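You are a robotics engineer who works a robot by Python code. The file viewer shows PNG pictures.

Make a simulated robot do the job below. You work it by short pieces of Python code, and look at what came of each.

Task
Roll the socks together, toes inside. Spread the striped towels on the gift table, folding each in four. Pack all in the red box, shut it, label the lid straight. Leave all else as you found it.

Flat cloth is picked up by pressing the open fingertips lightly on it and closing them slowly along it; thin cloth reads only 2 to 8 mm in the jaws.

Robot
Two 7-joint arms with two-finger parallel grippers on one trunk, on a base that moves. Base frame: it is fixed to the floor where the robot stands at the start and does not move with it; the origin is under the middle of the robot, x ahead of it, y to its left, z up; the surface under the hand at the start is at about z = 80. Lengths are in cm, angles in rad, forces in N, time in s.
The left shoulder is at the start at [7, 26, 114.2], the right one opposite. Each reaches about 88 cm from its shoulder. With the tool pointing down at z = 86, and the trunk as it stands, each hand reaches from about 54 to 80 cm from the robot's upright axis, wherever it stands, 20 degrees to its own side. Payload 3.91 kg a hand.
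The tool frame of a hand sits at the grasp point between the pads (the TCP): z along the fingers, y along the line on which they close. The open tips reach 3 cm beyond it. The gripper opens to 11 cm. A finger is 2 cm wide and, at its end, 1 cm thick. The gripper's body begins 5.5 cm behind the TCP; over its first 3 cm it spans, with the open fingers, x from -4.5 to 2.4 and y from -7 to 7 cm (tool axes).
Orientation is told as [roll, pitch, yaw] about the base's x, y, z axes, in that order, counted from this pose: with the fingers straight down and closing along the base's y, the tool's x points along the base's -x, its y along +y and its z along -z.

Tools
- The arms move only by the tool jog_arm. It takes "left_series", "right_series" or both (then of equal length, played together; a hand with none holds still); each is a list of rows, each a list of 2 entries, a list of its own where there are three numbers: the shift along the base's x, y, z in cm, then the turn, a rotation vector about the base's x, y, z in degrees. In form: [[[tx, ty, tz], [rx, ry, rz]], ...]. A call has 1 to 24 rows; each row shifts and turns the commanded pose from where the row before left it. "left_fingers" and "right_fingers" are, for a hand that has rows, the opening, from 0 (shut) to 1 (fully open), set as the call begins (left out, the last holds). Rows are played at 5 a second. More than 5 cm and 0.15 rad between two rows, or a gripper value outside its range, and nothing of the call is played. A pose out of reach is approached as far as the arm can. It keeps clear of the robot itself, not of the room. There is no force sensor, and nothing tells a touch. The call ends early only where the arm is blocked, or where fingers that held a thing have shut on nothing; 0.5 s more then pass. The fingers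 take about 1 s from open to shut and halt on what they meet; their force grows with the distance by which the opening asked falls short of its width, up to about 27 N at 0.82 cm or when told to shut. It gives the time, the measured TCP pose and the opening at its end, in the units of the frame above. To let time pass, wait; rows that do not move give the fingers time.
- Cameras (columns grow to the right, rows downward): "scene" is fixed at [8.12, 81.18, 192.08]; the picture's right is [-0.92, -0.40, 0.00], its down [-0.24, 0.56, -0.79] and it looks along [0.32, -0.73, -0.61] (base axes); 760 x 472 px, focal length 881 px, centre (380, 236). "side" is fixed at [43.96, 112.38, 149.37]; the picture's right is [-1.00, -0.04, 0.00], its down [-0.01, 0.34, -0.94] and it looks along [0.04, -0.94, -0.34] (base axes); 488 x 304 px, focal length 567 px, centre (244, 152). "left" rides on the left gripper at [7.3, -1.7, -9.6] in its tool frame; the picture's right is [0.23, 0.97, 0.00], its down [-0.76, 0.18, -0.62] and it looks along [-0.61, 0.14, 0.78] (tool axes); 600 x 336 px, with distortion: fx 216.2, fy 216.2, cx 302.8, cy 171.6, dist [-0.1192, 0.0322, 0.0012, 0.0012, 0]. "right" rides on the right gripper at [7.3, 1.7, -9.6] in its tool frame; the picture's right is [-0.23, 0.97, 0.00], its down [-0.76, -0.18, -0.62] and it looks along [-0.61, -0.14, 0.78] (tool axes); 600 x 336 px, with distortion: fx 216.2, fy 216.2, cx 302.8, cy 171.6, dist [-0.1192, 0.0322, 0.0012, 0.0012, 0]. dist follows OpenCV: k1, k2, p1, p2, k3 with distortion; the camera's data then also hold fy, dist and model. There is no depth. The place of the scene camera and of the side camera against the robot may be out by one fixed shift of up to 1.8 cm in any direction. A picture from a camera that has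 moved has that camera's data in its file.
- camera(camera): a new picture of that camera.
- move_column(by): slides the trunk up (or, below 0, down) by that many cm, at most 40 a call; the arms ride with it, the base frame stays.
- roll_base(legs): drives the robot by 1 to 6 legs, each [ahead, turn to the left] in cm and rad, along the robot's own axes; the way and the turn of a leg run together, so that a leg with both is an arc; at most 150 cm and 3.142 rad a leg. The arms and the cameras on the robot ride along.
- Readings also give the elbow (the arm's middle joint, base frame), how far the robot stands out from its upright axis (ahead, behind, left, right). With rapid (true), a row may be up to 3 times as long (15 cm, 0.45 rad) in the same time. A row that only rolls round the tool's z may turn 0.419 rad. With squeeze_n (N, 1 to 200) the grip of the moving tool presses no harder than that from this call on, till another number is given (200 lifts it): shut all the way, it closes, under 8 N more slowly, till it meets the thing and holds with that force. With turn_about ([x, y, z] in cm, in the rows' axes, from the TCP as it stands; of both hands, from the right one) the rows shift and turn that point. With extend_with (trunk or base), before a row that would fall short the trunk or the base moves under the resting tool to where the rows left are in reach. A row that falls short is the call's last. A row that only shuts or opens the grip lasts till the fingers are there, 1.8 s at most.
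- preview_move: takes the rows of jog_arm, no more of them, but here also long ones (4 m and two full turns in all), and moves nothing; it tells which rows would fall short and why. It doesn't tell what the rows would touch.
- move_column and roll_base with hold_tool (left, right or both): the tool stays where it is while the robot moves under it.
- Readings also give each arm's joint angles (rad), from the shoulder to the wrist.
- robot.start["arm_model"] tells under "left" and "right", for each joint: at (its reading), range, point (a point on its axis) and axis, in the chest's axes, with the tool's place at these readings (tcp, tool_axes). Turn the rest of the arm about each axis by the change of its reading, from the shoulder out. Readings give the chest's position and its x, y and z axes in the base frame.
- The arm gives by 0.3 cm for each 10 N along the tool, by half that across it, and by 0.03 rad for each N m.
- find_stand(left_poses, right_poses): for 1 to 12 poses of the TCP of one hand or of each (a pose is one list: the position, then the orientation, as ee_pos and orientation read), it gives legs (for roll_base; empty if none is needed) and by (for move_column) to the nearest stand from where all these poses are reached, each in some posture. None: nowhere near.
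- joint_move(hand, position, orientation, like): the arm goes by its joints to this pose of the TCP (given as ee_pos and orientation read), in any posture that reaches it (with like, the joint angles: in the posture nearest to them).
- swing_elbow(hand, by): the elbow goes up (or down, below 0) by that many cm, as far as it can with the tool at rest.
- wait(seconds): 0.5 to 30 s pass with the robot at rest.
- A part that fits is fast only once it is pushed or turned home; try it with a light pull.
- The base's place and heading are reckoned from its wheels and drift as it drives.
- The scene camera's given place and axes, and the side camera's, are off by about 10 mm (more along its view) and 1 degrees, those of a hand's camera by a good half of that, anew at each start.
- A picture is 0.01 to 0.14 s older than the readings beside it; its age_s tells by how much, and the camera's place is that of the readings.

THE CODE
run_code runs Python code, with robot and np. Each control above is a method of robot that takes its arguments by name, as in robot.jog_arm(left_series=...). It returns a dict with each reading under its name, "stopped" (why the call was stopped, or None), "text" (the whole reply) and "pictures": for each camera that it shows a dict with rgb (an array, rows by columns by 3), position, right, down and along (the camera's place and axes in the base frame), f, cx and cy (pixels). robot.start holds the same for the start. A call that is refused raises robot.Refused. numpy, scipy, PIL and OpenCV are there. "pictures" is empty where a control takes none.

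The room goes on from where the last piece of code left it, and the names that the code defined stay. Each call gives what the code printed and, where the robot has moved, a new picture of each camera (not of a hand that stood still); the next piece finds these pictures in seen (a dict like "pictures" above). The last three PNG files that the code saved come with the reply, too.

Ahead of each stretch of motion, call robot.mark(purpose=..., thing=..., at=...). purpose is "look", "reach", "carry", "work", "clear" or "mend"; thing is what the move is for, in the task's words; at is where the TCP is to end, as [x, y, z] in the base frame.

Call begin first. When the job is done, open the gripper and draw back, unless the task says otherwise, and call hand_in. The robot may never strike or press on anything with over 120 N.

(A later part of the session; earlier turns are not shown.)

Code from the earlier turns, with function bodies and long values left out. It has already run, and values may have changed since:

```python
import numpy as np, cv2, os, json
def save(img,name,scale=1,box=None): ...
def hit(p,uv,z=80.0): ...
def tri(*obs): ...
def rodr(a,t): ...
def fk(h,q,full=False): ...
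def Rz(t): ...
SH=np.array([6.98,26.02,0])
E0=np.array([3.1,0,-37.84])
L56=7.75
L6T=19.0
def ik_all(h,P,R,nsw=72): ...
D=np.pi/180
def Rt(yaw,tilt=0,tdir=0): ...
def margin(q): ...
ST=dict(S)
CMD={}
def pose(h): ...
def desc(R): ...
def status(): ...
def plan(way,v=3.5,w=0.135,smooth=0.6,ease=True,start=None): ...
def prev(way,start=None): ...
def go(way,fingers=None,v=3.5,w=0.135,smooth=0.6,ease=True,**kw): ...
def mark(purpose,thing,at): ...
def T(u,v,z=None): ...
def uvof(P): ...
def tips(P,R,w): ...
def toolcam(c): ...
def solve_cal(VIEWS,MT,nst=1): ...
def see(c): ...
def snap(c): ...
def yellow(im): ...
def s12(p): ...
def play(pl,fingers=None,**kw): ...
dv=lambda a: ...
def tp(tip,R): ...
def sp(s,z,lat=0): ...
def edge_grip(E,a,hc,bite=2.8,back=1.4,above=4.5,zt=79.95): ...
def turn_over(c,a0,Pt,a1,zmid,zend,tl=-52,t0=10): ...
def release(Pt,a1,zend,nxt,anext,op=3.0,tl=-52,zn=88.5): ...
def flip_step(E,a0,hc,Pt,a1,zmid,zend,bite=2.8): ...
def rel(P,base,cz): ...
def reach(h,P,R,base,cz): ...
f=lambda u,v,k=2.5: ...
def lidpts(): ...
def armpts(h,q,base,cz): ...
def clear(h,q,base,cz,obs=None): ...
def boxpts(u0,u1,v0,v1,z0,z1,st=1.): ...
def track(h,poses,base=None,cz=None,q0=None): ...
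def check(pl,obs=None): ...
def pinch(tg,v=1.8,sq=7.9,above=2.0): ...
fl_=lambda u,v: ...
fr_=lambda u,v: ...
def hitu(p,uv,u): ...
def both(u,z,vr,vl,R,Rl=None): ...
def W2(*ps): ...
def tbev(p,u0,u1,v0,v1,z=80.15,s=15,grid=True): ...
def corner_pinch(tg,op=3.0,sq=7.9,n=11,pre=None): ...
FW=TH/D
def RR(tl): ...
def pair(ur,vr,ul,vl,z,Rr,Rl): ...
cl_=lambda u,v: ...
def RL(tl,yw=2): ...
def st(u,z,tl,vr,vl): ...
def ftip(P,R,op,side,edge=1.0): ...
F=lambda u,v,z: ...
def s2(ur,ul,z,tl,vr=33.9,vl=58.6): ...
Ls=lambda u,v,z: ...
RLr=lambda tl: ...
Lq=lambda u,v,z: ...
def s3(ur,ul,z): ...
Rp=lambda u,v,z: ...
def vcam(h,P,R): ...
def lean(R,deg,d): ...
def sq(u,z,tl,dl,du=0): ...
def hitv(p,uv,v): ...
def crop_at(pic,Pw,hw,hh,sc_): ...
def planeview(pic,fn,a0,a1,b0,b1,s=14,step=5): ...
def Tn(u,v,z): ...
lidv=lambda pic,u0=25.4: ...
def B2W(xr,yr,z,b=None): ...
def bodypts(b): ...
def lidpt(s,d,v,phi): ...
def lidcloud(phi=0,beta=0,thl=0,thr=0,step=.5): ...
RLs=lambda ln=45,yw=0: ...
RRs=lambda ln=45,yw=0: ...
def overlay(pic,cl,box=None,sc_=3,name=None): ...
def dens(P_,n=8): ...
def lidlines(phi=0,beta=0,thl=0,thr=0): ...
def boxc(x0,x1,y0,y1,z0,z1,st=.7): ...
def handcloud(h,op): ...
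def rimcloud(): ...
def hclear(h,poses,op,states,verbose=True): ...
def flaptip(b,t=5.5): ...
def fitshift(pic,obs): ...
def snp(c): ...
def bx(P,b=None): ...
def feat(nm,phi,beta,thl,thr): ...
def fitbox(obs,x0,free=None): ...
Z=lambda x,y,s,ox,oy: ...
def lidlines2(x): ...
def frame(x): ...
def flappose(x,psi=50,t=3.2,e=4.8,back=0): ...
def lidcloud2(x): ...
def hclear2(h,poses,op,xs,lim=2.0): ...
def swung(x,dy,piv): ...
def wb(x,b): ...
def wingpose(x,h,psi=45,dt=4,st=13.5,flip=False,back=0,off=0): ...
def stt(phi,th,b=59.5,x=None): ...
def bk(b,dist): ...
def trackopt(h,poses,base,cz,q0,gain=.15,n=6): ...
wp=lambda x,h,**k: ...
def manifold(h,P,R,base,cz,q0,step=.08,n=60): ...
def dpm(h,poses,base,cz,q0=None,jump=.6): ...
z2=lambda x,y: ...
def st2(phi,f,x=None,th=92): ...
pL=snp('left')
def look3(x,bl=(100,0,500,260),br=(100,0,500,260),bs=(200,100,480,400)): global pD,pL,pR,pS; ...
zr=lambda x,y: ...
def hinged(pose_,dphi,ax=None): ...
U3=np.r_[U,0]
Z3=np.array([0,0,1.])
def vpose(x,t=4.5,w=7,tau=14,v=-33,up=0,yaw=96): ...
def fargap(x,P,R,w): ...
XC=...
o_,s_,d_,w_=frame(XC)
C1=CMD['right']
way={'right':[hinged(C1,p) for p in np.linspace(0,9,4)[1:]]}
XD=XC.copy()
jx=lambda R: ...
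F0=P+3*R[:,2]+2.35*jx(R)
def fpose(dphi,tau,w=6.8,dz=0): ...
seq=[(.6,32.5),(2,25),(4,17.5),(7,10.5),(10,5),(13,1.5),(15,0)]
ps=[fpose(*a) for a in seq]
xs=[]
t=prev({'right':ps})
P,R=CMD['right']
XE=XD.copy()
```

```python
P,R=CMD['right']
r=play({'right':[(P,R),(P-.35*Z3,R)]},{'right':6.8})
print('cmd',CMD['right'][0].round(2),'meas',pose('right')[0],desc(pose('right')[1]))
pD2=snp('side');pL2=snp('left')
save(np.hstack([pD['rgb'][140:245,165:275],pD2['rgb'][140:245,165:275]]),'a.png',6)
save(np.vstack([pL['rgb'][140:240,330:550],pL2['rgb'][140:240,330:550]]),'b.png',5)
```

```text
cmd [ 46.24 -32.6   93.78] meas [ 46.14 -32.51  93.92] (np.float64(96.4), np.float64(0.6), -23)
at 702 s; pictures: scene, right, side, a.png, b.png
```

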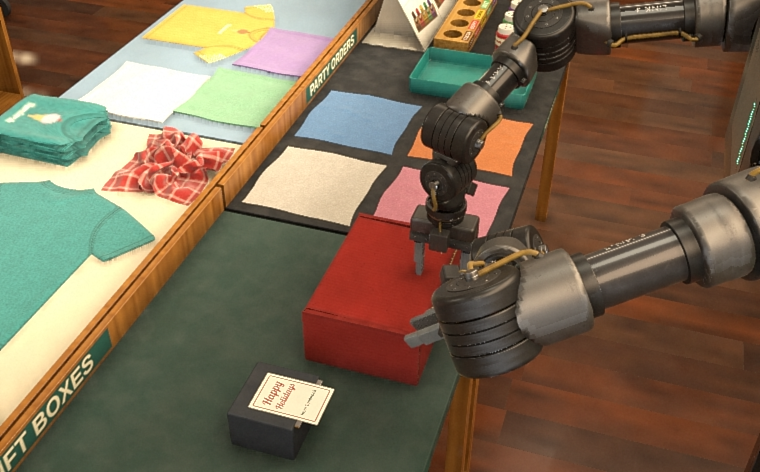

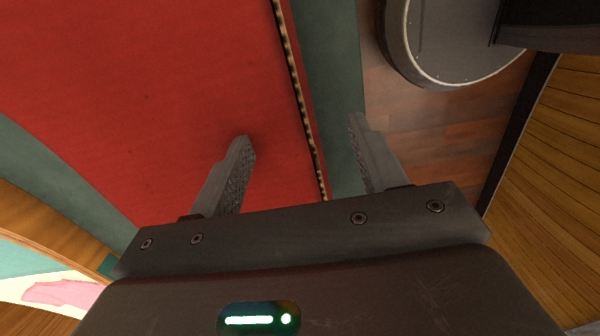

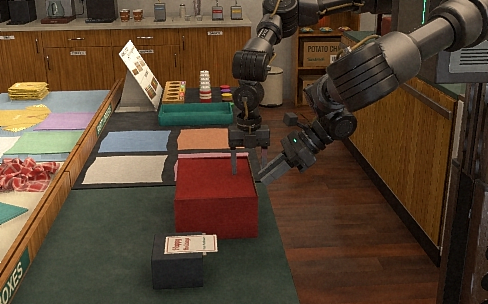

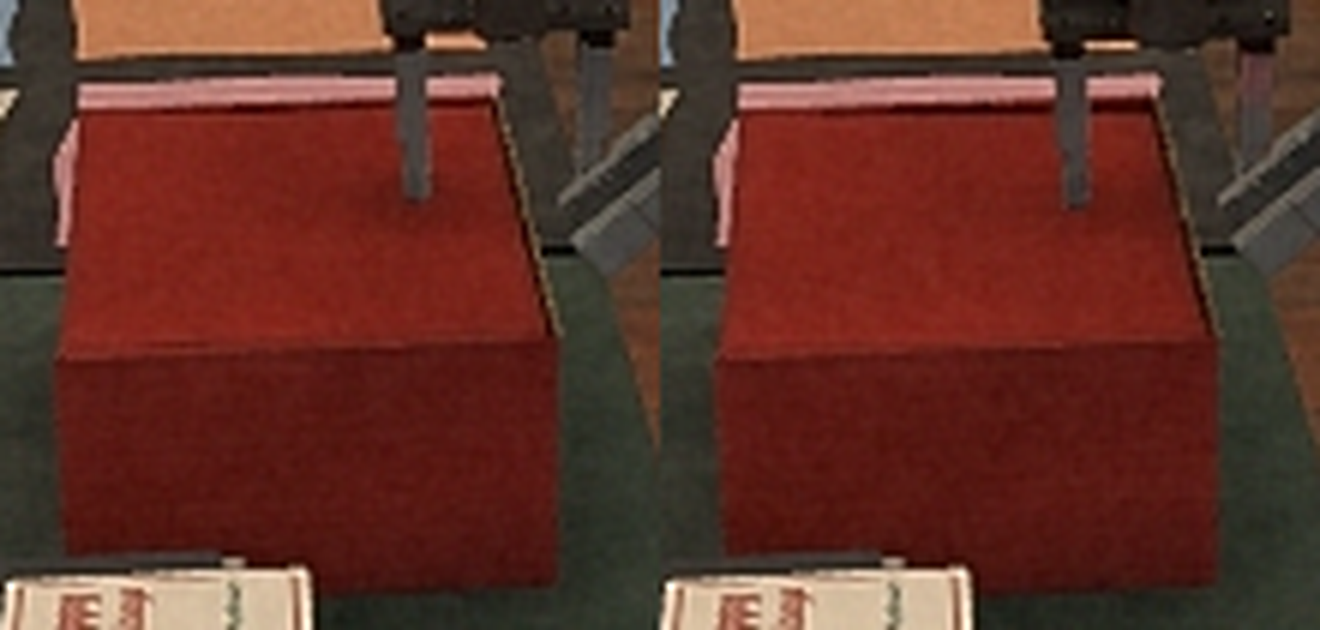

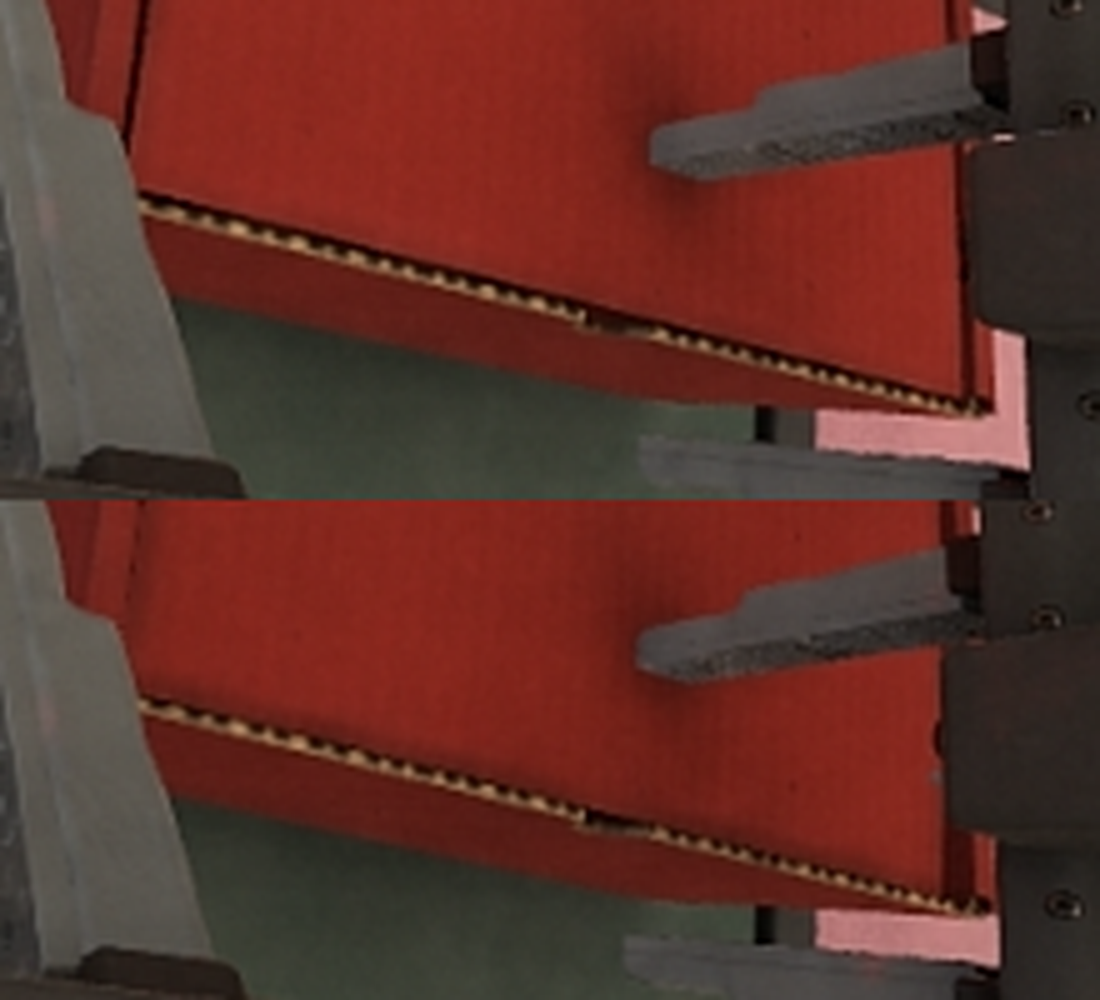

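```python
pL=snp('left');pS=snp('scene');pD=snp('side')
save(pL['rgb'],'a.png',8,(180,0,310,100));save(pS['rgb'],'b.png',8,(220,355,345,465));save(pD['rgb'],'c.png',12,(145,225,225,295))
def Rh(p=10,a=0,cam='left',yw=0):
    "jaws vertical, fingers ahead and p deg down, swung a deg to the left in the pinch plane"
    R=Rt((276 if cam=='left' else 96)+yw,90-p,FW+yw);n=R[:,1]*np.sign(R[2,1]);return rodr(n,a*D)@R
bN=np.array(ST['robot x, y, heading'])
for cam in ('left','right'):
  for a in (0,-20):
    for dist in (0,8):
      for cz in (105,115,125):
        b=bk(bN,dist)
        print(cam,a,'back',dist,'cz',cz,[reach('left',*q,b,cz) for q in (tp(T(11,-1.3,88.8),Rh(10,a,cam)),tp(T(17,-1.3,88),Rh(10,a,cam)),tp(T(19,-1.3,95),Rh(25,a,cam)),tp(T(10.7,-30.7,92.8),Rh(12,a,cam)),tp(T(5,-30.7,94),Rh(12,a,cam)))])
```

```text
left 0 back 0 cz 105 [-1.0, -1.0, -1.0, -1.0, -1.0]
left 0 back 0 cz 115 [-1.0, -1.0, -1.0, -1.0, -1.0]
left 0 back 0 cz 125 [-1.0, -1.0, -1.0, -1.0, -1.0]
left 0 back 8 cz 105 [-1.0, -1.0, -1.0, -1.0, -1.0]
left 0 back 8 cz 115 [-1.0, -1.0, -1.0, -1.0, -1.0]
left 0 back 8 cz 125 [-1.0, -1.0, -1.0, -1.0, -1.0]
left -20 back 0 cz 105 [-1.0, -1.0, -1.0, -1.0, -1.0]
left -20 back 0 cz 115 [-1.0, -1.0, -1.0, -1.0, -1.0]
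left -20 back 0 cz 125 [-1.0, -1.0, -1.0, -1.0, -1.0]
left -20 back 8 cz 105 [-1.0, -1.0, -1.0, -1.0, -1.0]
left -20 back 8 cz 115 [-1.0, -1.0, -1.0, -1.0, -1.0]
left -20 back 8 cz 125 [-1.0, -1.0, -1.0, -1.0, -1.0]
right 0 back 0 cz 105 [-1.0, -1.0, -1.0, -1.0, -1.0]
right 0 back 0 cz 115 [-1.0, -1.0, -1.0, -1.0, -1.0]
right 0 back 0 cz 125 [-1.0, -1.0, -1.0, -1.0, -1.0]
right 0 back 8 cz 105 [-1.0, -1.0, -1.0, -1.0, -1.0]
right 0 back 8 cz 115 [-1.0, -1.0, -1.0, -1.0, -1.0]
right 0 back 8 cz 125 [-1.0, -1.0, -1.0, -1.0, -1.0]
right -20 back 0 cz 105 [-1.0, -1.0, -1.0, -1.0, -1.0]
right -20 back 0 cz 115 [-1.0, -1.0, -1.0, -1.0, -1.0]
right -20 back 0 cz 125 [-1.0, -1.0, -1.0, -1.0, -1.0]
right -20 back 8 cz 105 [-1.0, -1.0, -1.0, -1.0, -1.0]
right -20 back 8 cz 115 [-1.0, -1.0, -1.0, -1.0, -1.0]
right -20 back 8 cz 125 [-1.0, -1.0, -1.0, -1.0, -1.0]
at 702 s; pictures: a.png, b.png, c.png
```

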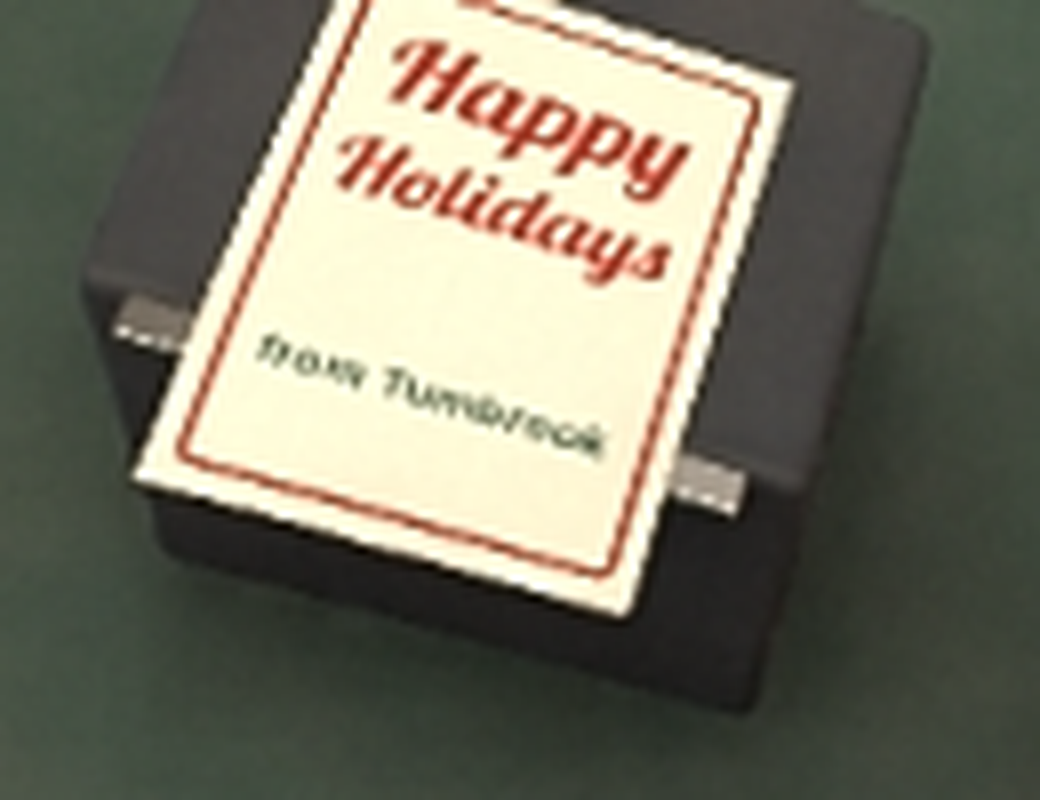

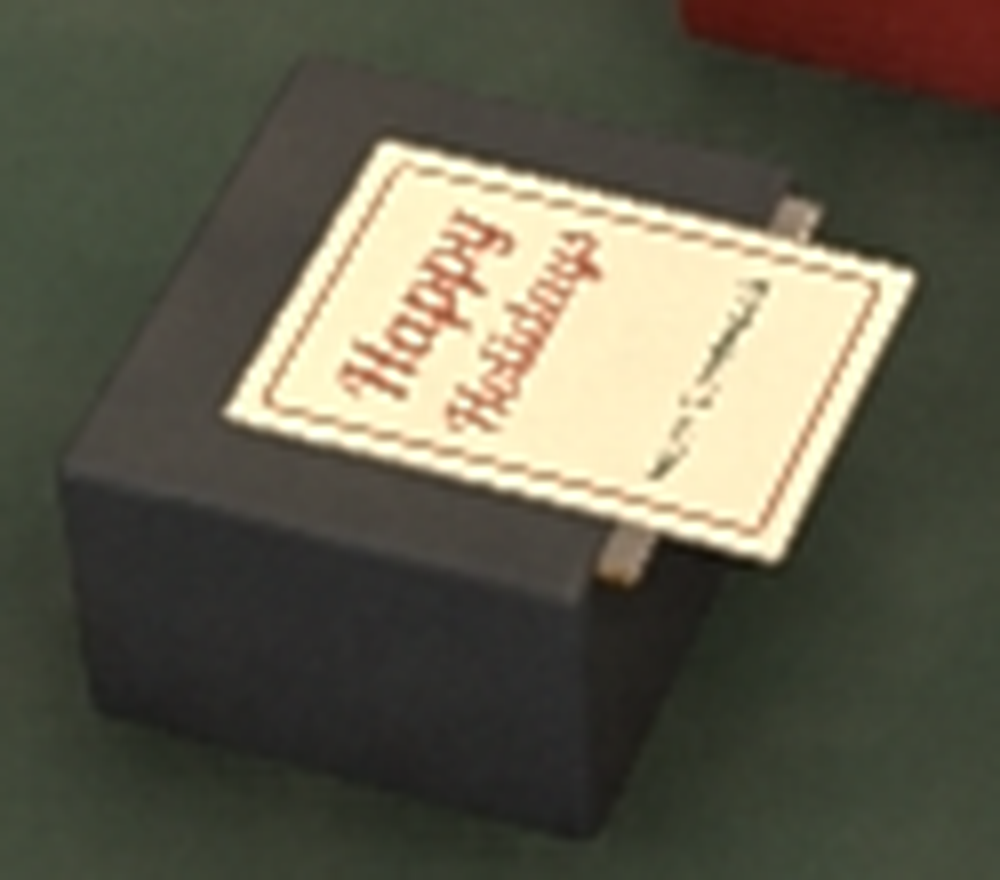

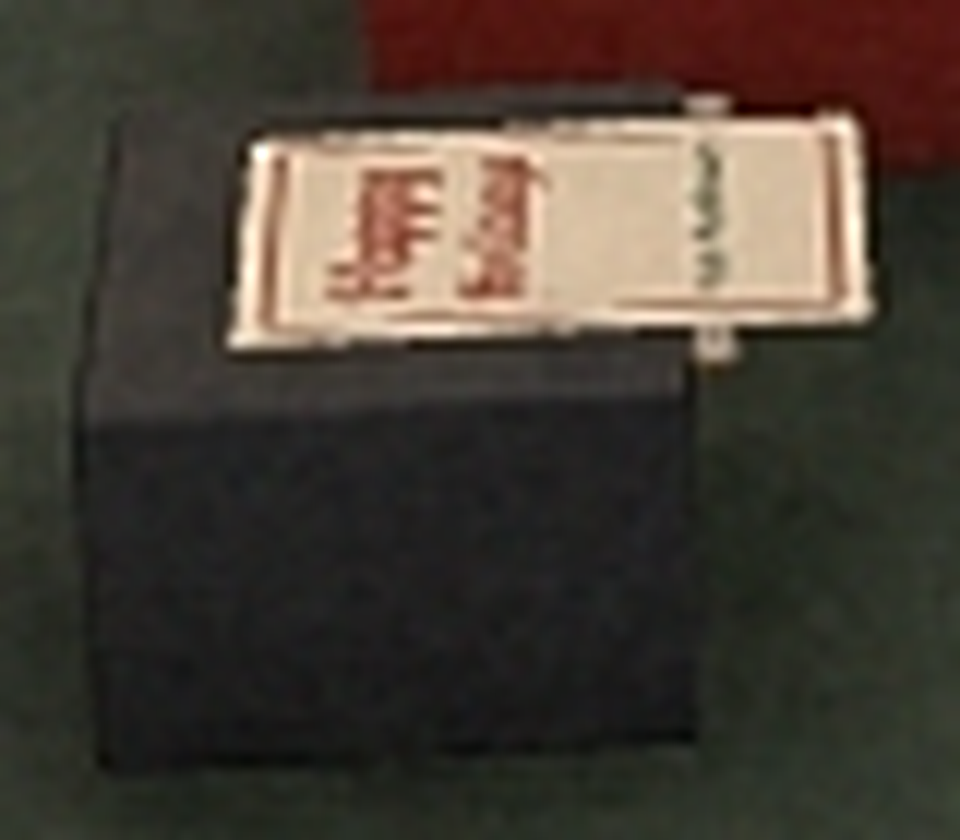

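```python
zl=lambda x,y:(180+x/8-.5,y/8-.5);zs=lambda x,y:(220+x/8-.5,355+y/8-.5);zd=lambda x,y:(145+x/12-.5,225+y/12-.5)
LC={}
for nm,l_,s__,d__ in (('FL',(130,481),(778,567),(876,320)),('FR',(631,620),(920,272),(858,113)),('BR',(799,80),(381,137),(253,138)),('BL',None,(220,412),(229,349)),('barR',(738,516),(825,203),(730,100)),('barL',(111,334),(635,585),(736,355))):
    ob=[(pS,zs(*s__)),(pD,zd(*d__))]+([(pL,zl(*l_))] if l_ else [])
    X_,e=tri(*ob);LC[nm]=uvof(X_);print(nm,LC[nm].round(2),e, 'left only @87.4',uvof(hit(pL,zl(*l_),87.4)).round(2) if l_ else '', 'scene only',uvof(hit(pS,zs(*s__),87.4)).round(2))
def anyreach(h,P,R,b,cz,n=24):
    so=ik_all(h,rel(P,b,cz),Rz(-b[2])@R,n)
    if not so: return -1,None
    q=max(so,key=margin);return round(float(margin(q)),2),q.round(1)
for cam in ('left','right'):
  for a in (0,-25,-50):
    for dist,cz in ((0,115),(0,130),(10,115),(10,130)):
        b=bk(bN,dist)
        rs=[anyreach('left',*q,b,cz) for q in (tp(T(17,-1.3,88),Rh(10,a,cam)),tp(T(10.7,-30.7,92.8),Rh(12,a,cam)))]
        print(cam,a,'back',dist,'cz',cz,rs)
```

```text
FL [15.41  3.11 87.27] [0.15 0.13 0.08] left only @87.4 [15.34  2.97 87.4 ] scene only [15.4   3.38 87.4 ]
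FR [15.41 -4.75 87.33] [0.08 0.07 0.05] left only @87.4 [15.39 -4.81 87.4 ] scene only [15.4  -4.59 87.4 ]
BR [26.97 -4.66 87.55] [0.18 0.19 0.09] left only @87.4 [27.21 -4.73 87.4 ] scene only [27.2  -4.72 87.4 ]
BL [26.93  3.45 87.77] [0.15 0.15] left only @87.4  scene only [27.26  3.06 87.4 ]
barR [17.87 -5.88 87.24] [0.06 0.12 0.06] left only @87.4 [17.82 -5.93 87.4 ] scene only [17.88 -5.76 87.4 ]
barL [17.89  4.28 87.28] [0.22 0.18 0.09] left only @87.4 [17.8   4.12 87.4 ] scene only [17.85  4.63 87.4 ]
left 0 back 0 cz 115 [(-1, None), (-1, None)]
left 0 back 0 cz 130 [(-1, None), (-1, None)]
left 0 back 10 cz 115 [(-1, None), (-1, None)]
left 0 back 10 cz 130 [(-1, None), (-1, None)]
left -25 back 0 cz 115 [(-1, None), (-1, None)]
left -25 back 0 cz 130 [(-1, None), (-1, None)]
left -25 back 10 cz 115 [(-1, None), (-1, None)]
left -25 back 10 cz 130 [(-1, None), (-1, None)]
left -50 back 0 cz 115 [(-1, None), (-1, None)]
left -50 back 0 cz 130 [(-1, None), (-1, None)]
left -50 back 10 cz 115 [(-1, None), (-1, None)]
left -50 back 10 cz 130 [(-1, None), (-1, None)]
right 0 back 0 cz 115 [(-1, None), (-1, None)]
right 0 back 0 cz 130 [(-1, None), (-1, None)]
right 0 back 10 cz 115 [(-1, None), (-1, None)]
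right 0 back 10 cz 130 [(-1, None), (-1, None)]
right -25 back 0 cz 115 [(-1, None), (-1, None)]
right -25 back 0 cz 130 [(-1, None), (-1, None)]
right -25 back 10 cz 115 [(-1, None), (-1, None)]
right -25 back 10 cz 130 [(-1, None), (-1, None)]
right -50 back 0 cz 115 [(-1, None), (-1, None)]
right -50 back 0 cz 130 [(-1, None), (-1, None)]
right -50 back 10 cz 115 [(-1, None), (-1, None)]
right -50 back 10 cz 130 [(-1, None), (-1, None)]
at 702 s; pictures: none, as the robot has not moved
```

```python
FT0=F0.copy()
p_,R_,pts_,axs_=fk('left',np.zeros(7),True)
print(pts_.round(2),axs_.round(2),p_.round(2));print('SH',SH,'E0',E0,'L56',L56,'L6T',L6T)
W_=p_-L6T*R_[:,2]
F0=W_-SH-E0+np.array([0,0,L56]);print(F0.round(2))
F0[1]=0
q=np.array(ST['left_joint angles']);P_,R_=fk('left',q)
so=ik_all('left',P_,R_,400);b_=min(so,key=lambda s:np.abs(s-q).max());print(q,b_.round(2),np.abs(fk('left',b_)[0]-P_).max())
```

```text
[[  6.98  18.81   0.  ]
 [  6.98  26.05  -0.  ]
 [  6.98  26.04 -11.36]
 [ 10.08  26.03 -37.85]
 [  6.98  26.03 -61.05]
 [  6.98  26.02 -68.8 ]
 [  6.97  26.03 -74.3 ]] [[ 0. -1.  0.]
 [ 1. -0.  0.]
 [-0.  0.  1.]
 [ 0. -1.  0.]
 [ 1.  0.  0.]
 [ 0. -1.  0.]
 [ 0.  0.  1.]] [  6.97  26.02 -87.8 ]
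SH [ 6.98 26.02  0.  ] E0 [  3.1    0.   -37.84] L56 7.75 L6T 19.0
[ -3.1    0.01 -23.21]
[ 1.293  0.62  -1.943  2.131 -0.876 -1.332 -0.309] [ 1.3   0.62 -1.95  2.13 -0.86 -1.33 -0.32] 0.02073922066117362
at 702 s; pictures: none, as the robot has not moved
```

```python
for cam in ('left','right'):
  for a in (0,-25):
    for dist,cz in ((-8,125),(0,115),(0,125),(0,137),(8,115),(8,125),(8,137)):
        b=bk(bN,dist)
        qs=(tp(T(17.3,-.8,87.4),Rh(10,a,cam)),tp(T(10.7,-30.7,92.8),Rh(12,a,cam)))
        rs=[anyreach('left',*q,b,cz) for q in qs]
        print(cam,a,'back',dist,'cz',cz,[(m,None if q is None else q.tolist()) for m,q in rs],'up',[reach('left',*q,b,cz) for q in qs])
```

```text
left 0 back -8 cz 125 [(0.63, [0.2, 0.7, -1.0, 1.9, 0.8, -0.5, -1.1]), (0.25, [0.1, -0.1, -1.0, 1.9, 1.2, -0.4, -2.0])] up [0.62, 0.23]
left 0 back 0 cz 115 [(0.61, [0.8, 0.9, -1.5, 1.9, 0.8, -0.8, -0.7]), (0.21, [1.4, 0.1, -1.9, 1.9, -0.1, -1.8, 0.4])] up [0.61, 0.21]
left 0 back 0 cz 125 [(0.85, [0.3, 0.6, -0.8, 1.7, 0.6, -0.5, -1.0]), (0.28, [1.4, 0.0, -2.2, 1.8, -0.1, -1.7, 0.7])] up [0.81, 0.29]
left 0 back 0 cz 137 [(0.83, [0.3, 0.4, -0.8, 1.2, 0.6, -0.1, -0.9]), (0.34, [0.3, -0.1, -1.2, 1.3, 1.1, -0.4, -1.3])] up [0.81, 0.33]
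left 0 back 8 cz 115 [(0.88, [1.0, 0.8, -1.6, 1.6, 0.6, -0.8, -0.4]), (0.47, [1.4, 0.1, -1.7, 1.6, -0.9, -1.5, 1.1])] up [0.88, 0.47]
left 0 back 8 cz 125 [(0.92, [0.5, 0.5, -0.9, 1.4, 0.4, -0.4, -0.8]), (0.41, [1.4, 0.0, -2.2, 1.5, -0.3, -1.5, 0.9])] up [0.93, 0.41]
left 0 back 8 cz 137 [(0.75, [0.7, 0.4, -1.4, 0.8, 0.7, -0.2, -0.4]), (0.37, [0.8, -0.0, -2.0, 1.0, 0.9, -1.0, -0.4])] up [0.76, 0.37]
left -25 back -8 cz 125 [(0.75, [0.7, 1.0, -1.6, 1.8, 0.7, -0.1, -0.5]), (0.48, [0.4, 0.3, -1.4, 2.0, 0.9, -0.7, -1.3])] up [0.75, 0.48]
left -25 back 0 cz 115 [(0.75, [0.2, 0.4, 0.1, 1.8, -0.7, -0.3, -0.9]), (0.48, [1.1, 0.4, -1.8, 2.0, 0.9, -1.0, -0.8])] up [0.73, 0.48]
left -25 back 0 cz 125 [(0.98, [0.7, 0.9, -1.3, 1.5, 0.4, -0.1, -0.4]), (0.68, [0.6, 0.4, -1.4, 1.8, 0.7, -0.7, -1.0])] up [0.98, 0.69]
left -25 back 0 cz 137 [(1.02, [0.5, 0.6, -1.2, 1.1, 0.4, 0.3, -0.5]), (0.69, [0.5, 0.3, -1.4, 1.5, 0.7, -0.4, -0.9])] up [1.02, 0.7]
left -25 back 8 cz 115 [(1.02, [0.5, 0.7, -0.5, 1.5, -0.3, -0.1, -0.7]), (0.72, [1.2, 0.4, -1.7, 1.8, 0.4, -0.9, -0.3])] up [1.02, 0.72]
left -25 back 8 cz 125 [(1.14, [0.8, 0.7, -1.3, 1.2, 0.3, 0.1, -0.4]), (0.76, [0.9, 0.4, -1.6, 1.6, 0.6, -0.7, -0.6])] up [1.13, 0.75]
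left -25 back 8 cz 137 [(0.59, [0.6, 0.4, -0.7, 0.6, -0.1, 0.5, -0.9]), (0.62, [0.8, 0.2, -1.8, 1.2, 0.7, -0.4, -0.4])] up [0.59, 0.63]
right 0 back -8 cz 125 [(0.63, [0.2, 0.7, -1.0, 1.9, 0.8, -0.5, 2.1]), (0.25, [0.1, -0.1, -1.0, 1.9, 1.2, -0.4, 1.1])] up [0.62, 0.23]
right 0 back 0 cz 115 [(0.6, [0.8, 0.9, -1.5, 1.9, 0.8, -0.8, 2.4]), (0.21, [1.4, 0.1, -1.9, 1.9, -0.1, -1.8, -2.7])] up [0.6, 0.21]
right 0 back 0 cz 125 [(0.84, [0.2, 0.5, -0.6, 1.7, 0.4, -0.4, 2.1]), (0.28, [1.4, 0.0, -2.2, 1.8, -0.1, -1.7, -2.4])] up [0.76, 0.29]
right 0 back 0 cz 137 [(0.76, [0.3, 0.4, -0.8, 1.2, 0.6, -0.1, 2.2]), (0.34, [0.3, -0.1, -1.2, 1.3, 1.1, -0.4, 1.8])] up [0.67, 0.33]
right 0 back 8 cz 115 [(0.84, [0.4, 0.4, -0.5, 1.7, 0.2, -0.6, 2.1]), (0.47, [1.4, 0.1, -1.7, 1.6, -0.9, -1.5, -2.0])] up [0.67, 0.47]
right 0 back 8 cz 125 [(0.82, [0.4, 0.4, -0.6, 1.4, 0.3, -0.4, 2.1]), (0.41, [1.4, 0.0, -2.2, 1.5, -0.3, -1.5, -2.2])] up [0.69, 0.41]
right 0 back 8 cz 137 [(0.7, [0.5, 0.3, -0.8, 0.9, 0.4, 0.0, 2.3]), (0.31, [0.5, -0.1, -1.3, 1.0, 0.9, -0.5, 2.1])] up [0.54, 0.31]
right -25 back -8 cz 125 [(0.74, [-0.1, 0.4, 0.1, 1.8, -0.6, -0.1, 2.1]), (0.48, [0.4, 0.3, -1.4, 2.0, 0.9, -0.7, 1.8])] up [0.5, 0.48]
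right -25 back 0 cz 115 [(0.74, [0.2, 0.4, 0.1, 1.8, -0.7, -0.3, 2.3]), (0.48, [1.1, 0.4, -1.8, 2.0, 0.9, -1.0, 2.3])] up [0.35, 0.48]
right -25 back 0 cz 125 [(0.87, [0.2, 0.5, -0.1, 1.5, -0.4, -0.1, 2.1]), (0.68, [0.6, 0.4, -1.4, 1.8, 0.7, -0.7, 2.1])] up [0.48, 0.69]
right -25 back 0 cz 137 [(0.86, [0.3, 0.5, -0.4, 1.1, -0.2, 0.3, 2.1]), (0.69, [0.5, 0.3, -1.4, 1.5, 0.7, -0.4, 2.3])] up [0.53, 0.68]
right -25 back 8 cz 115 [(0.77, [0.5, 0.4, 0.0, 1.5, -0.7, -0.3, 2.1]), (0.67, [0.7, 0.3, -0.9, 1.8, 0.2, -0.8, 2.2])] up [0.34, 0.63]
right -25 back 8 cz 125 [(0.84, [0.4, 0.4, -0.2, 1.2, -0.4, 0.0, 2.1]), (0.65, [0.6, 0.3, -1.0, 1.6, 0.3, -0.6, 2.2])] up [0.46, 0.68]
right -25 back 8 cz 137 [(0.59, [0.6, 0.4, -0.7, 0.6, -0.1, 0.5, 2.3]), (0.59, [0.5, 0.2, -1.2, 1.2, 0.4, -0.2, 2.3])] up [0.59, 0.59]
at 702 s; pictures: none, as the robot has not moved
```

```python
P,R=CMD['right']
RW=tp(T(17,-39,101),Rt(186,24,FW+12))
print(reach('right',*RW,bN,137.6),[reach('right',*tp(T(u,-31,91.3),Rt(186,tl,FW)),bN,137.6) for u,tl in ((20,25),(20,20),(15,15),(10,5))])
mark('clear','lid of the red box',RW[0])
r=play({'right':[(P,R),(P+.6*Z3,R),(P+1.8*Z3,R),(P+3.2*Z3,R)]},{'right':6.8});status()
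pD2=snp('side');pL2=snp('left')
save(np.hstack([pD['rgb'][140:245,165:275],pD2['rgb'][140:245,165:275]]),'a.png',6)
save(np.vstack([pL['rgb'][140:240,330:550],pL2['rgb'][140:240,330:550]]),'b.png',5)
```

```text
0.51 [0.31, 0.25, 0.28, 0.25]
t 702.7 stopped None base [-8.31, -35.32, 0.098] chest [-8.39, -35.19, 137.59]
  left [40.17, -9.41, 100.53] yaw/tilt/dir [-169.1, 50.2, 5.0] grip 2.55 q [1.29, 0.62, -1.93, 2.13, -0.89, -1.33, -0.3]
  right [46.16, -32.5, 97.01] yaw/tilt/dir [96.4, 0.5, -29.0] grip 6.79 q [1.51, -0.05, -2.04, 1.23, -1.11, 0.08, 1.3]
Traceback (most recent call last):
  File "code272", line 6, in <module>
    pD2=snp('side');pL2=snp('left')
  File "code218", line 10, in snp
    q=snap(c)
  File "code17", line 42, in snap
    def snap(c): return cal(cam(c),c)
                            ~~~^^^
TypeError: 'str' object is not callable
at 703 s; pictures: scene, right, side
```

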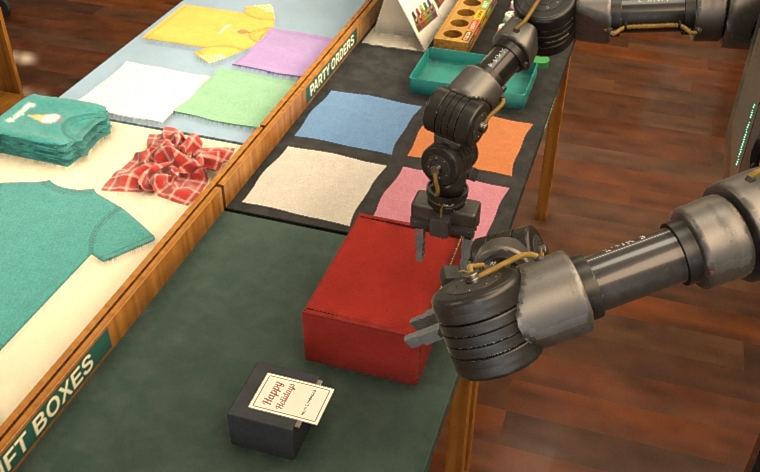

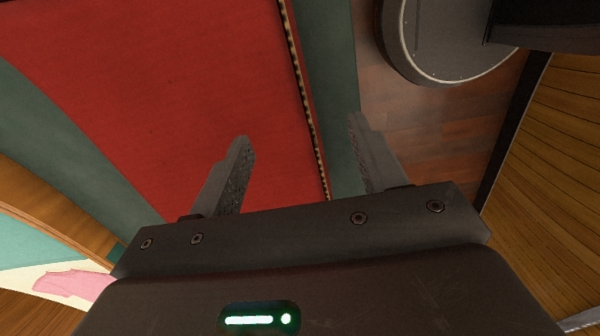

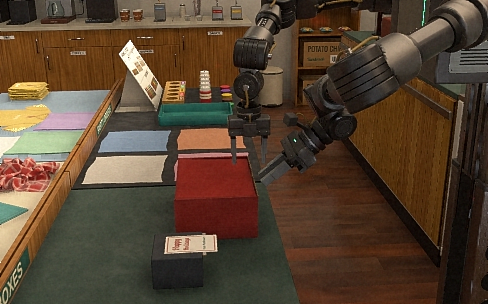

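```python
def cam(c): return robot.camera(camera=c)['pictures'][c]
pD2=snp('side');pL2=snp('left')
print(np.abs(np.array(pD2['position'])-np.array(pD['position'])).max(),np.abs(np.array(pL2['position'])-np.array(pL['position'])).max())
save(np.hstack([pD['rgb'][140:245,165:275],pD2['rgb'][140:245,165:275]]),'a.png',6)
save(np.vstack([pL['rgb'][140:240,330:550],pL2['rgb'][140:240,330:550]]),'b.png',5)
RLB=Rh(8,-15,'left');GT=T(17.1,-1.1,87.3)
PG=tp(GT-5*RLB[:,2],RLB);print(uvof(PG[0]),desc(RLB))
lm=(T(5,-3,95),Rt(235,68,FW-6))
P,R=CMD['right'];rm=(T(10,-36,101.5),Rt(140,12,FW+6))
way={'left':[lm,PG],'right':[rm,RW]}
t=prev(way)
pl=plan(way,3,.135,.8)
for h in pl:
    hclear2(h,pl[h],3.5,XE,3.5)
hc=np.vstack(list(handcloud('left',3.5).values()));print('lowest',[round(float((hc@R.T+P)[:,2].min()),1) for P,R in pl['left']])
```

```text
0.0 0.03977727685919419
[ 9.44768376  0.9705522  88.37464863] (np.float64(-97.1), np.float64(82.3), -9)
preview: every row is in reach
left {'f+/disp': (2.6, 14), 'f-/disp': (2.7, 14)}
right {'f+/lid': (3.0, 0), 'f+/flap': (3.0, 0), 'f+/box': (2.7, 0), 'f-/lid': (2.8, 0)}
lowest [97.6, 97.0, 96.0, 95.0, 94.1, 93.1, 92.2, 90.7, 89.2, 87.8, 86.5, 85.2, 83.9, 82.9, 82.1]
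at 703 s; pictures: scene, side, a.png, b.png
```

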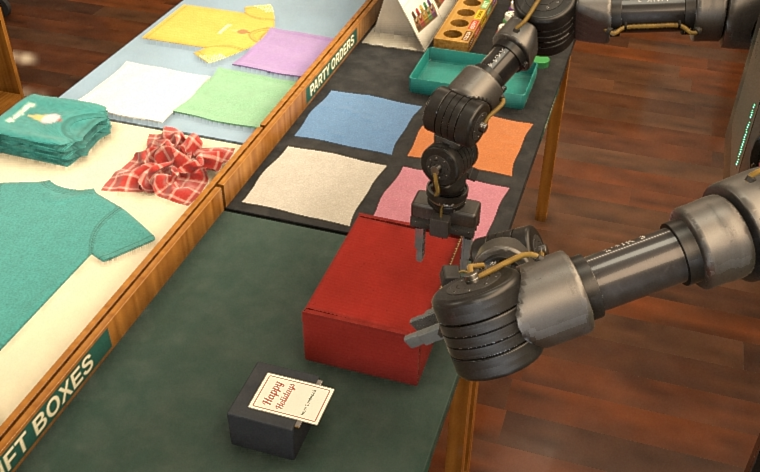

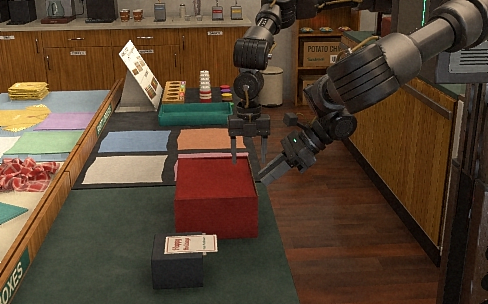

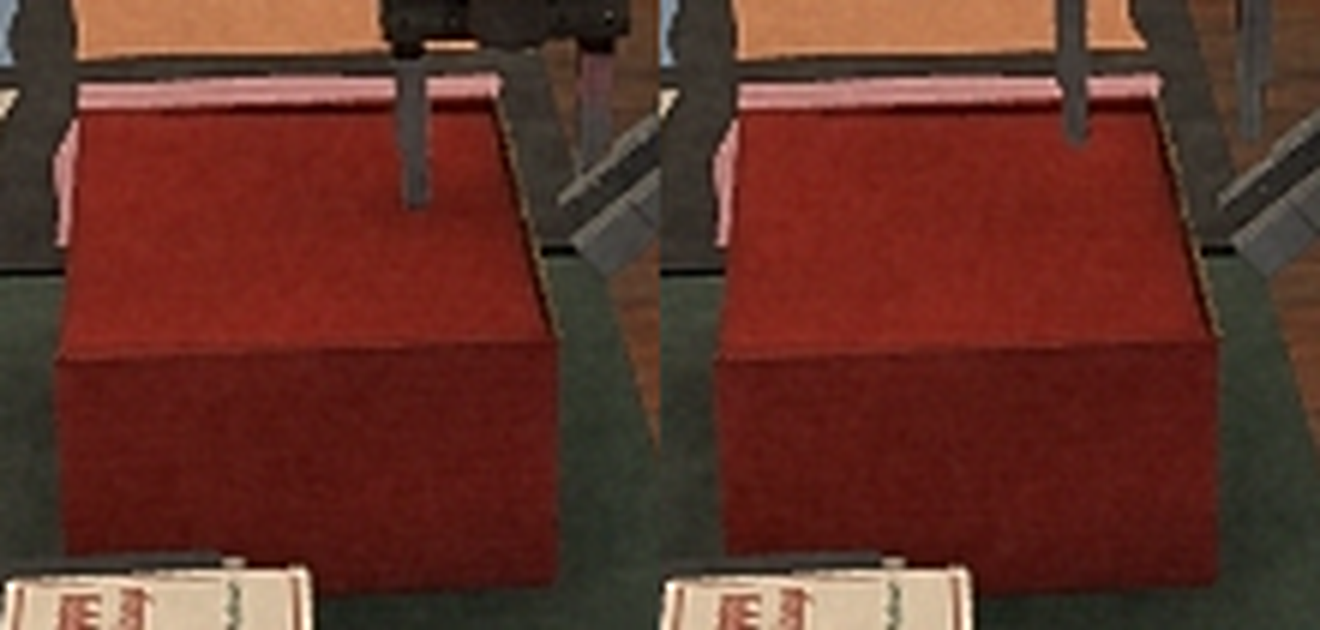

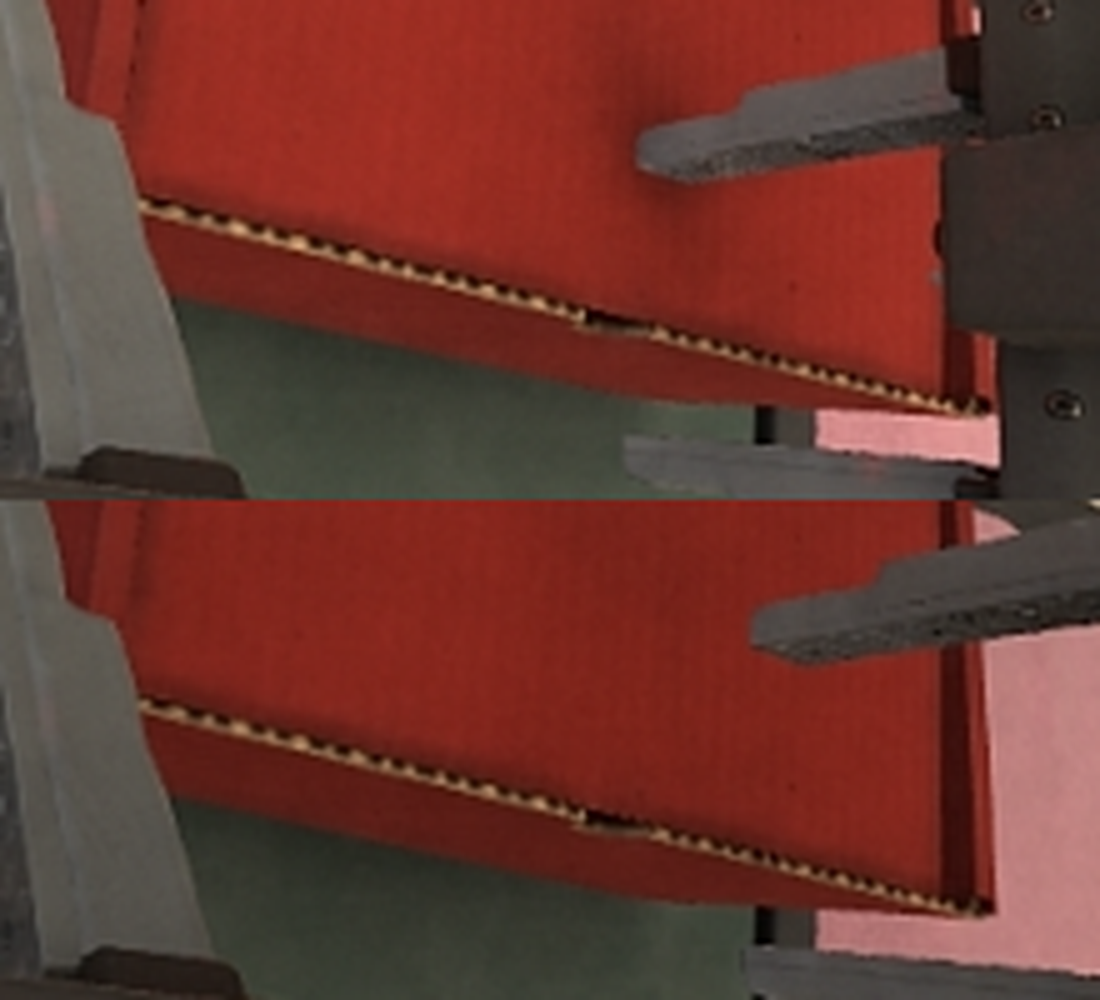

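```python
mark('reach','label',tp(GT,RLB)[0])
r=play(pl,{'left':3.0,'right':3.5});status()
pL=snp('left');pR=snp('right');pS=snp('scene');pD=snp('side')
LAB=np.array([(15.4,3.15,87.33),(15.4,-4.75,87.33),(27.2,-4.72,87.4),(27.2,3.18,87.4),(15.4,3.15,87.33)])
BAR=np.array([(17.85,4.25,87.26),(17.85,-5.88,87.26)])
LL_=[dens(Tn(*LAB.T)),dens(Tn(*BAR.T))]
overlay(pL,LL_,(150,20,450,260),4,'a.png');overlay(pD,LL_,(140,200,290,300),7,'b.png');overlay(pR,lidlines2(XE)[:1]+lidlines2(XE)[-1:]+LL_,None,2,'c.png')
```

```text
t 706.9 stopped None base [-8.31, -35.32, 0.098] chest [-8.39, -35.21, 137.52]
  left [46.41, 1.76, 88.51] yaw/tilt/dir [-97.2, 82.5, -9.0] grip 3.04 q [0.7, 0.66, -2.0, 1.18, 1.09, -0.26, -0.24]
  right [56.92, -37.33, 103.73] yaw/tilt/dir [-173.6, 24.1, 18.0] grip 3.51 q [1.68, 0.14, -2.15, 1.41, -0.82, -0.18, -0.3]
at 707 s; pictures: scene, right, left, side, a.png, b.png, c.png
```

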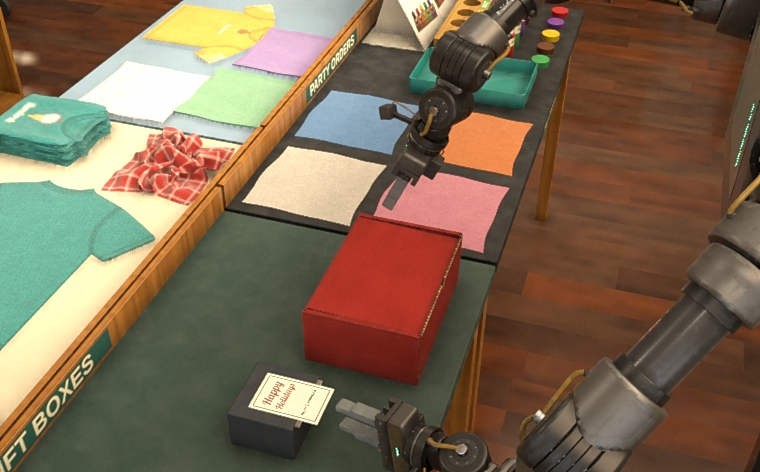

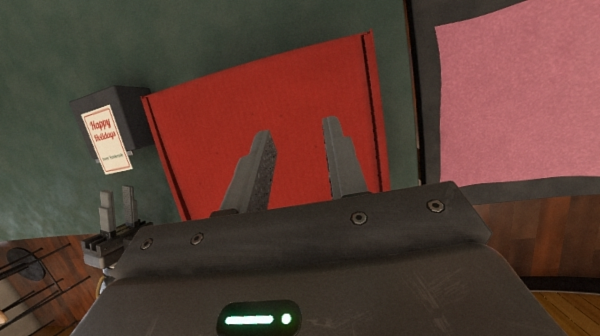

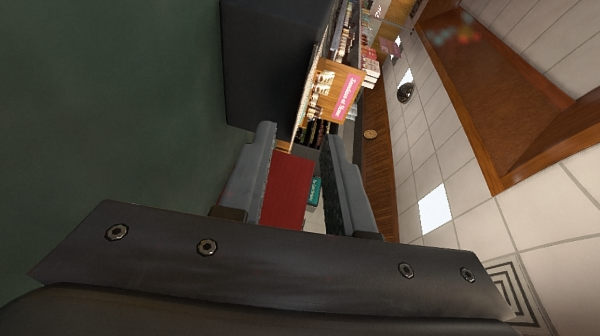

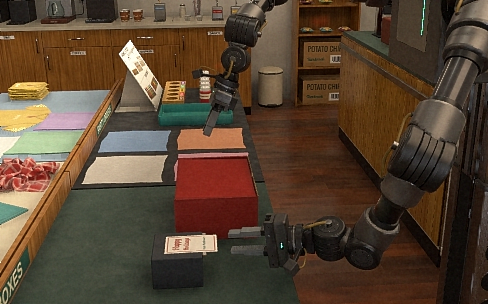

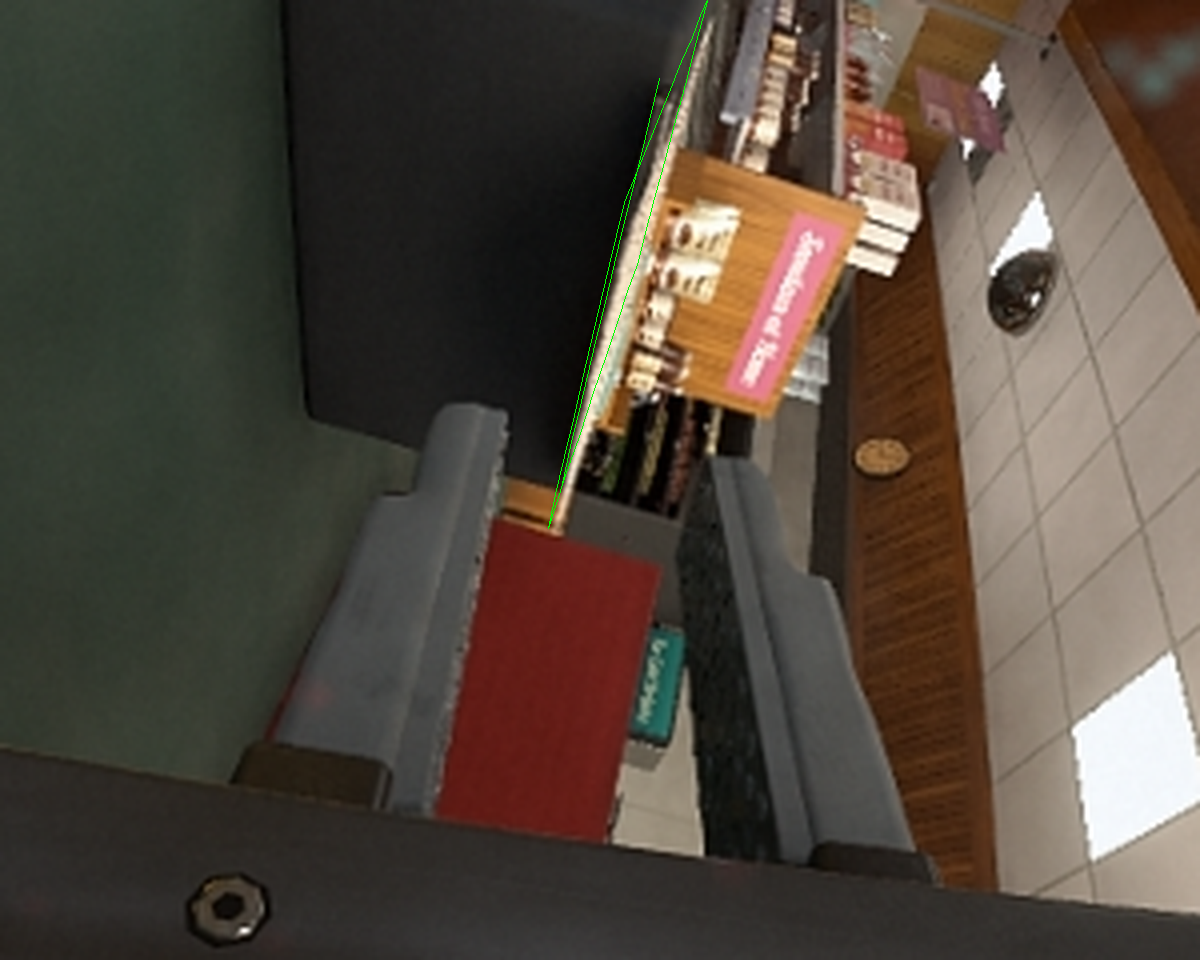

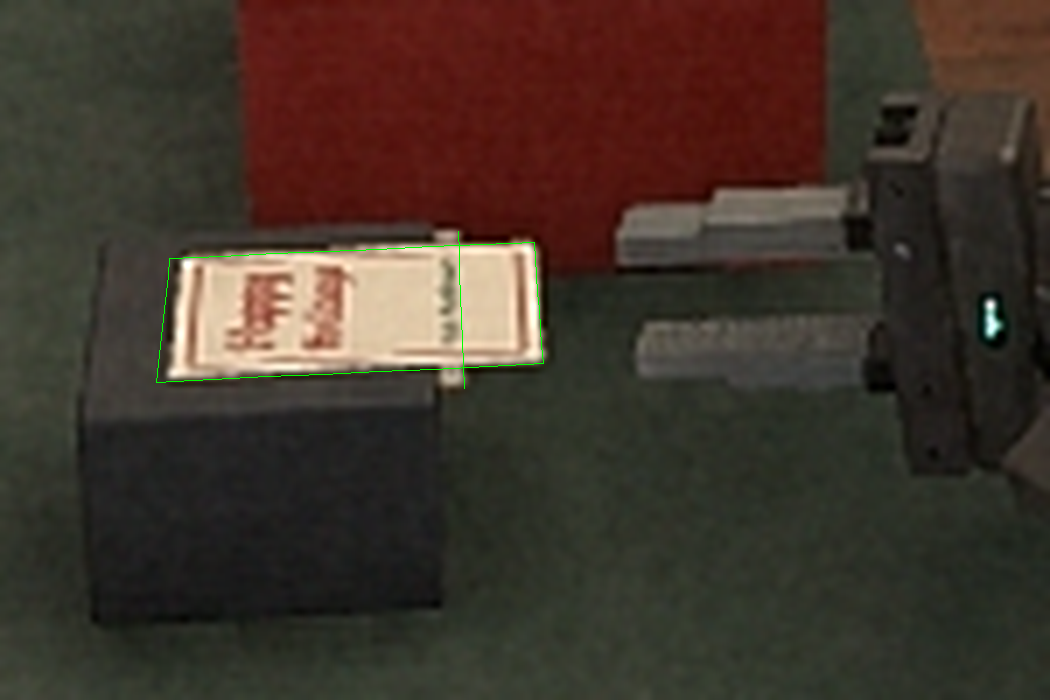

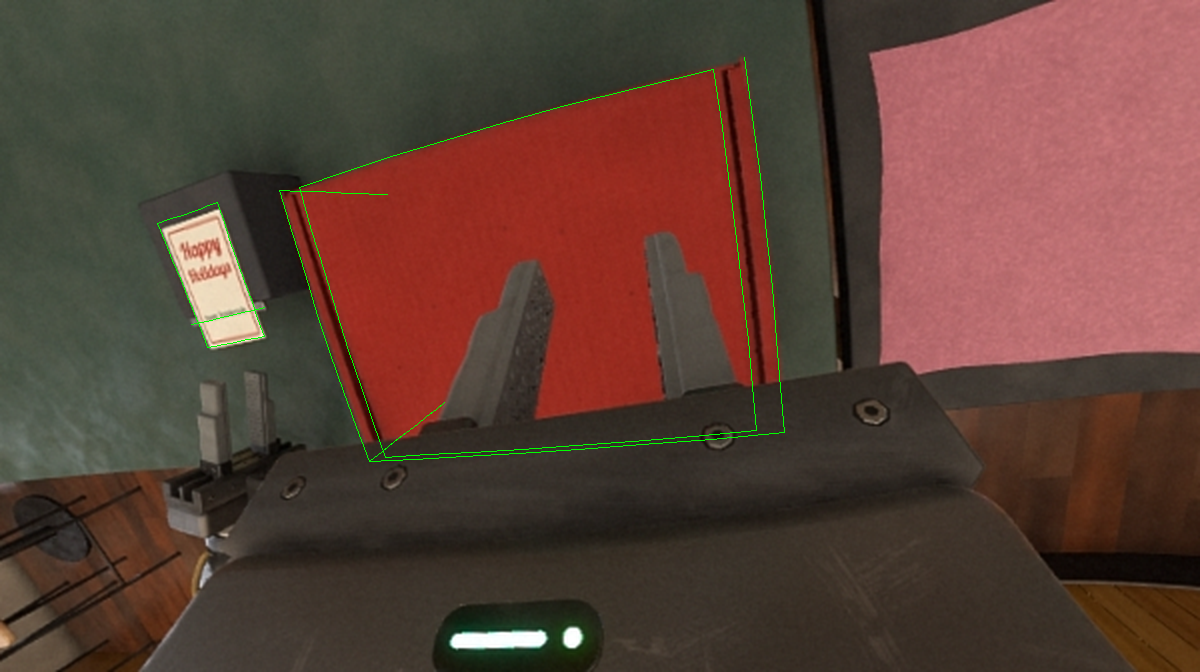

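```python
GT=T(17.2,-1.1,87.42);G=tp(GT,RLB)
r=go({'left':[G]},fingers={'left':2.0},v=1.6,smooth=.4);status()
print('tip',uvof(pose('left')[0]+3*pose('left')[1][:,2]).round(2))
pL=snp('left');pS=snp('scene');pD=snp('side');pR=snp('right')
def tiplines(h):
    P,R=pose(h);w=ST[h+'_grip_width']/2
    return [dens(np.array([(1,s*w,0),(1,s*w,3),(-1,s*w,3),(-1,s*w,0)])@R.T+P) for s in (1,-1)]
overlay(pL,LL_+tiplines('left'),(200,0,420,240),5,'a.png');overlay(pD,LL_+tiplines('left'),(145,215,265,295),9,'b.png');save(pS['rgb'],'c.png',7,(230,355,380,465))
```

```text
t 708.2 stopped None base [-8.31, -35.32, 0.098] chest [-8.37, -35.22, 137.52]
  left [51.42, 1.0, 87.93] yaw/tilt/dir [-97.3, 82.6, -9.0] grip 2.03 q [0.72, 0.57, -1.93, 0.98, 0.98, -0.22, -0.14]
  right [56.93, -37.34, 103.72] yaw/tilt/dir [-173.6, 24.1, 18.0] grip 3.51 q [1.68, 0.14, -2.15, 1.41, -0.83, -0.18, -0.3]
tip [17.13 -1.25 87.54]
at 708 s; pictures: scene, left, side, a.png, b.png, c.png
```

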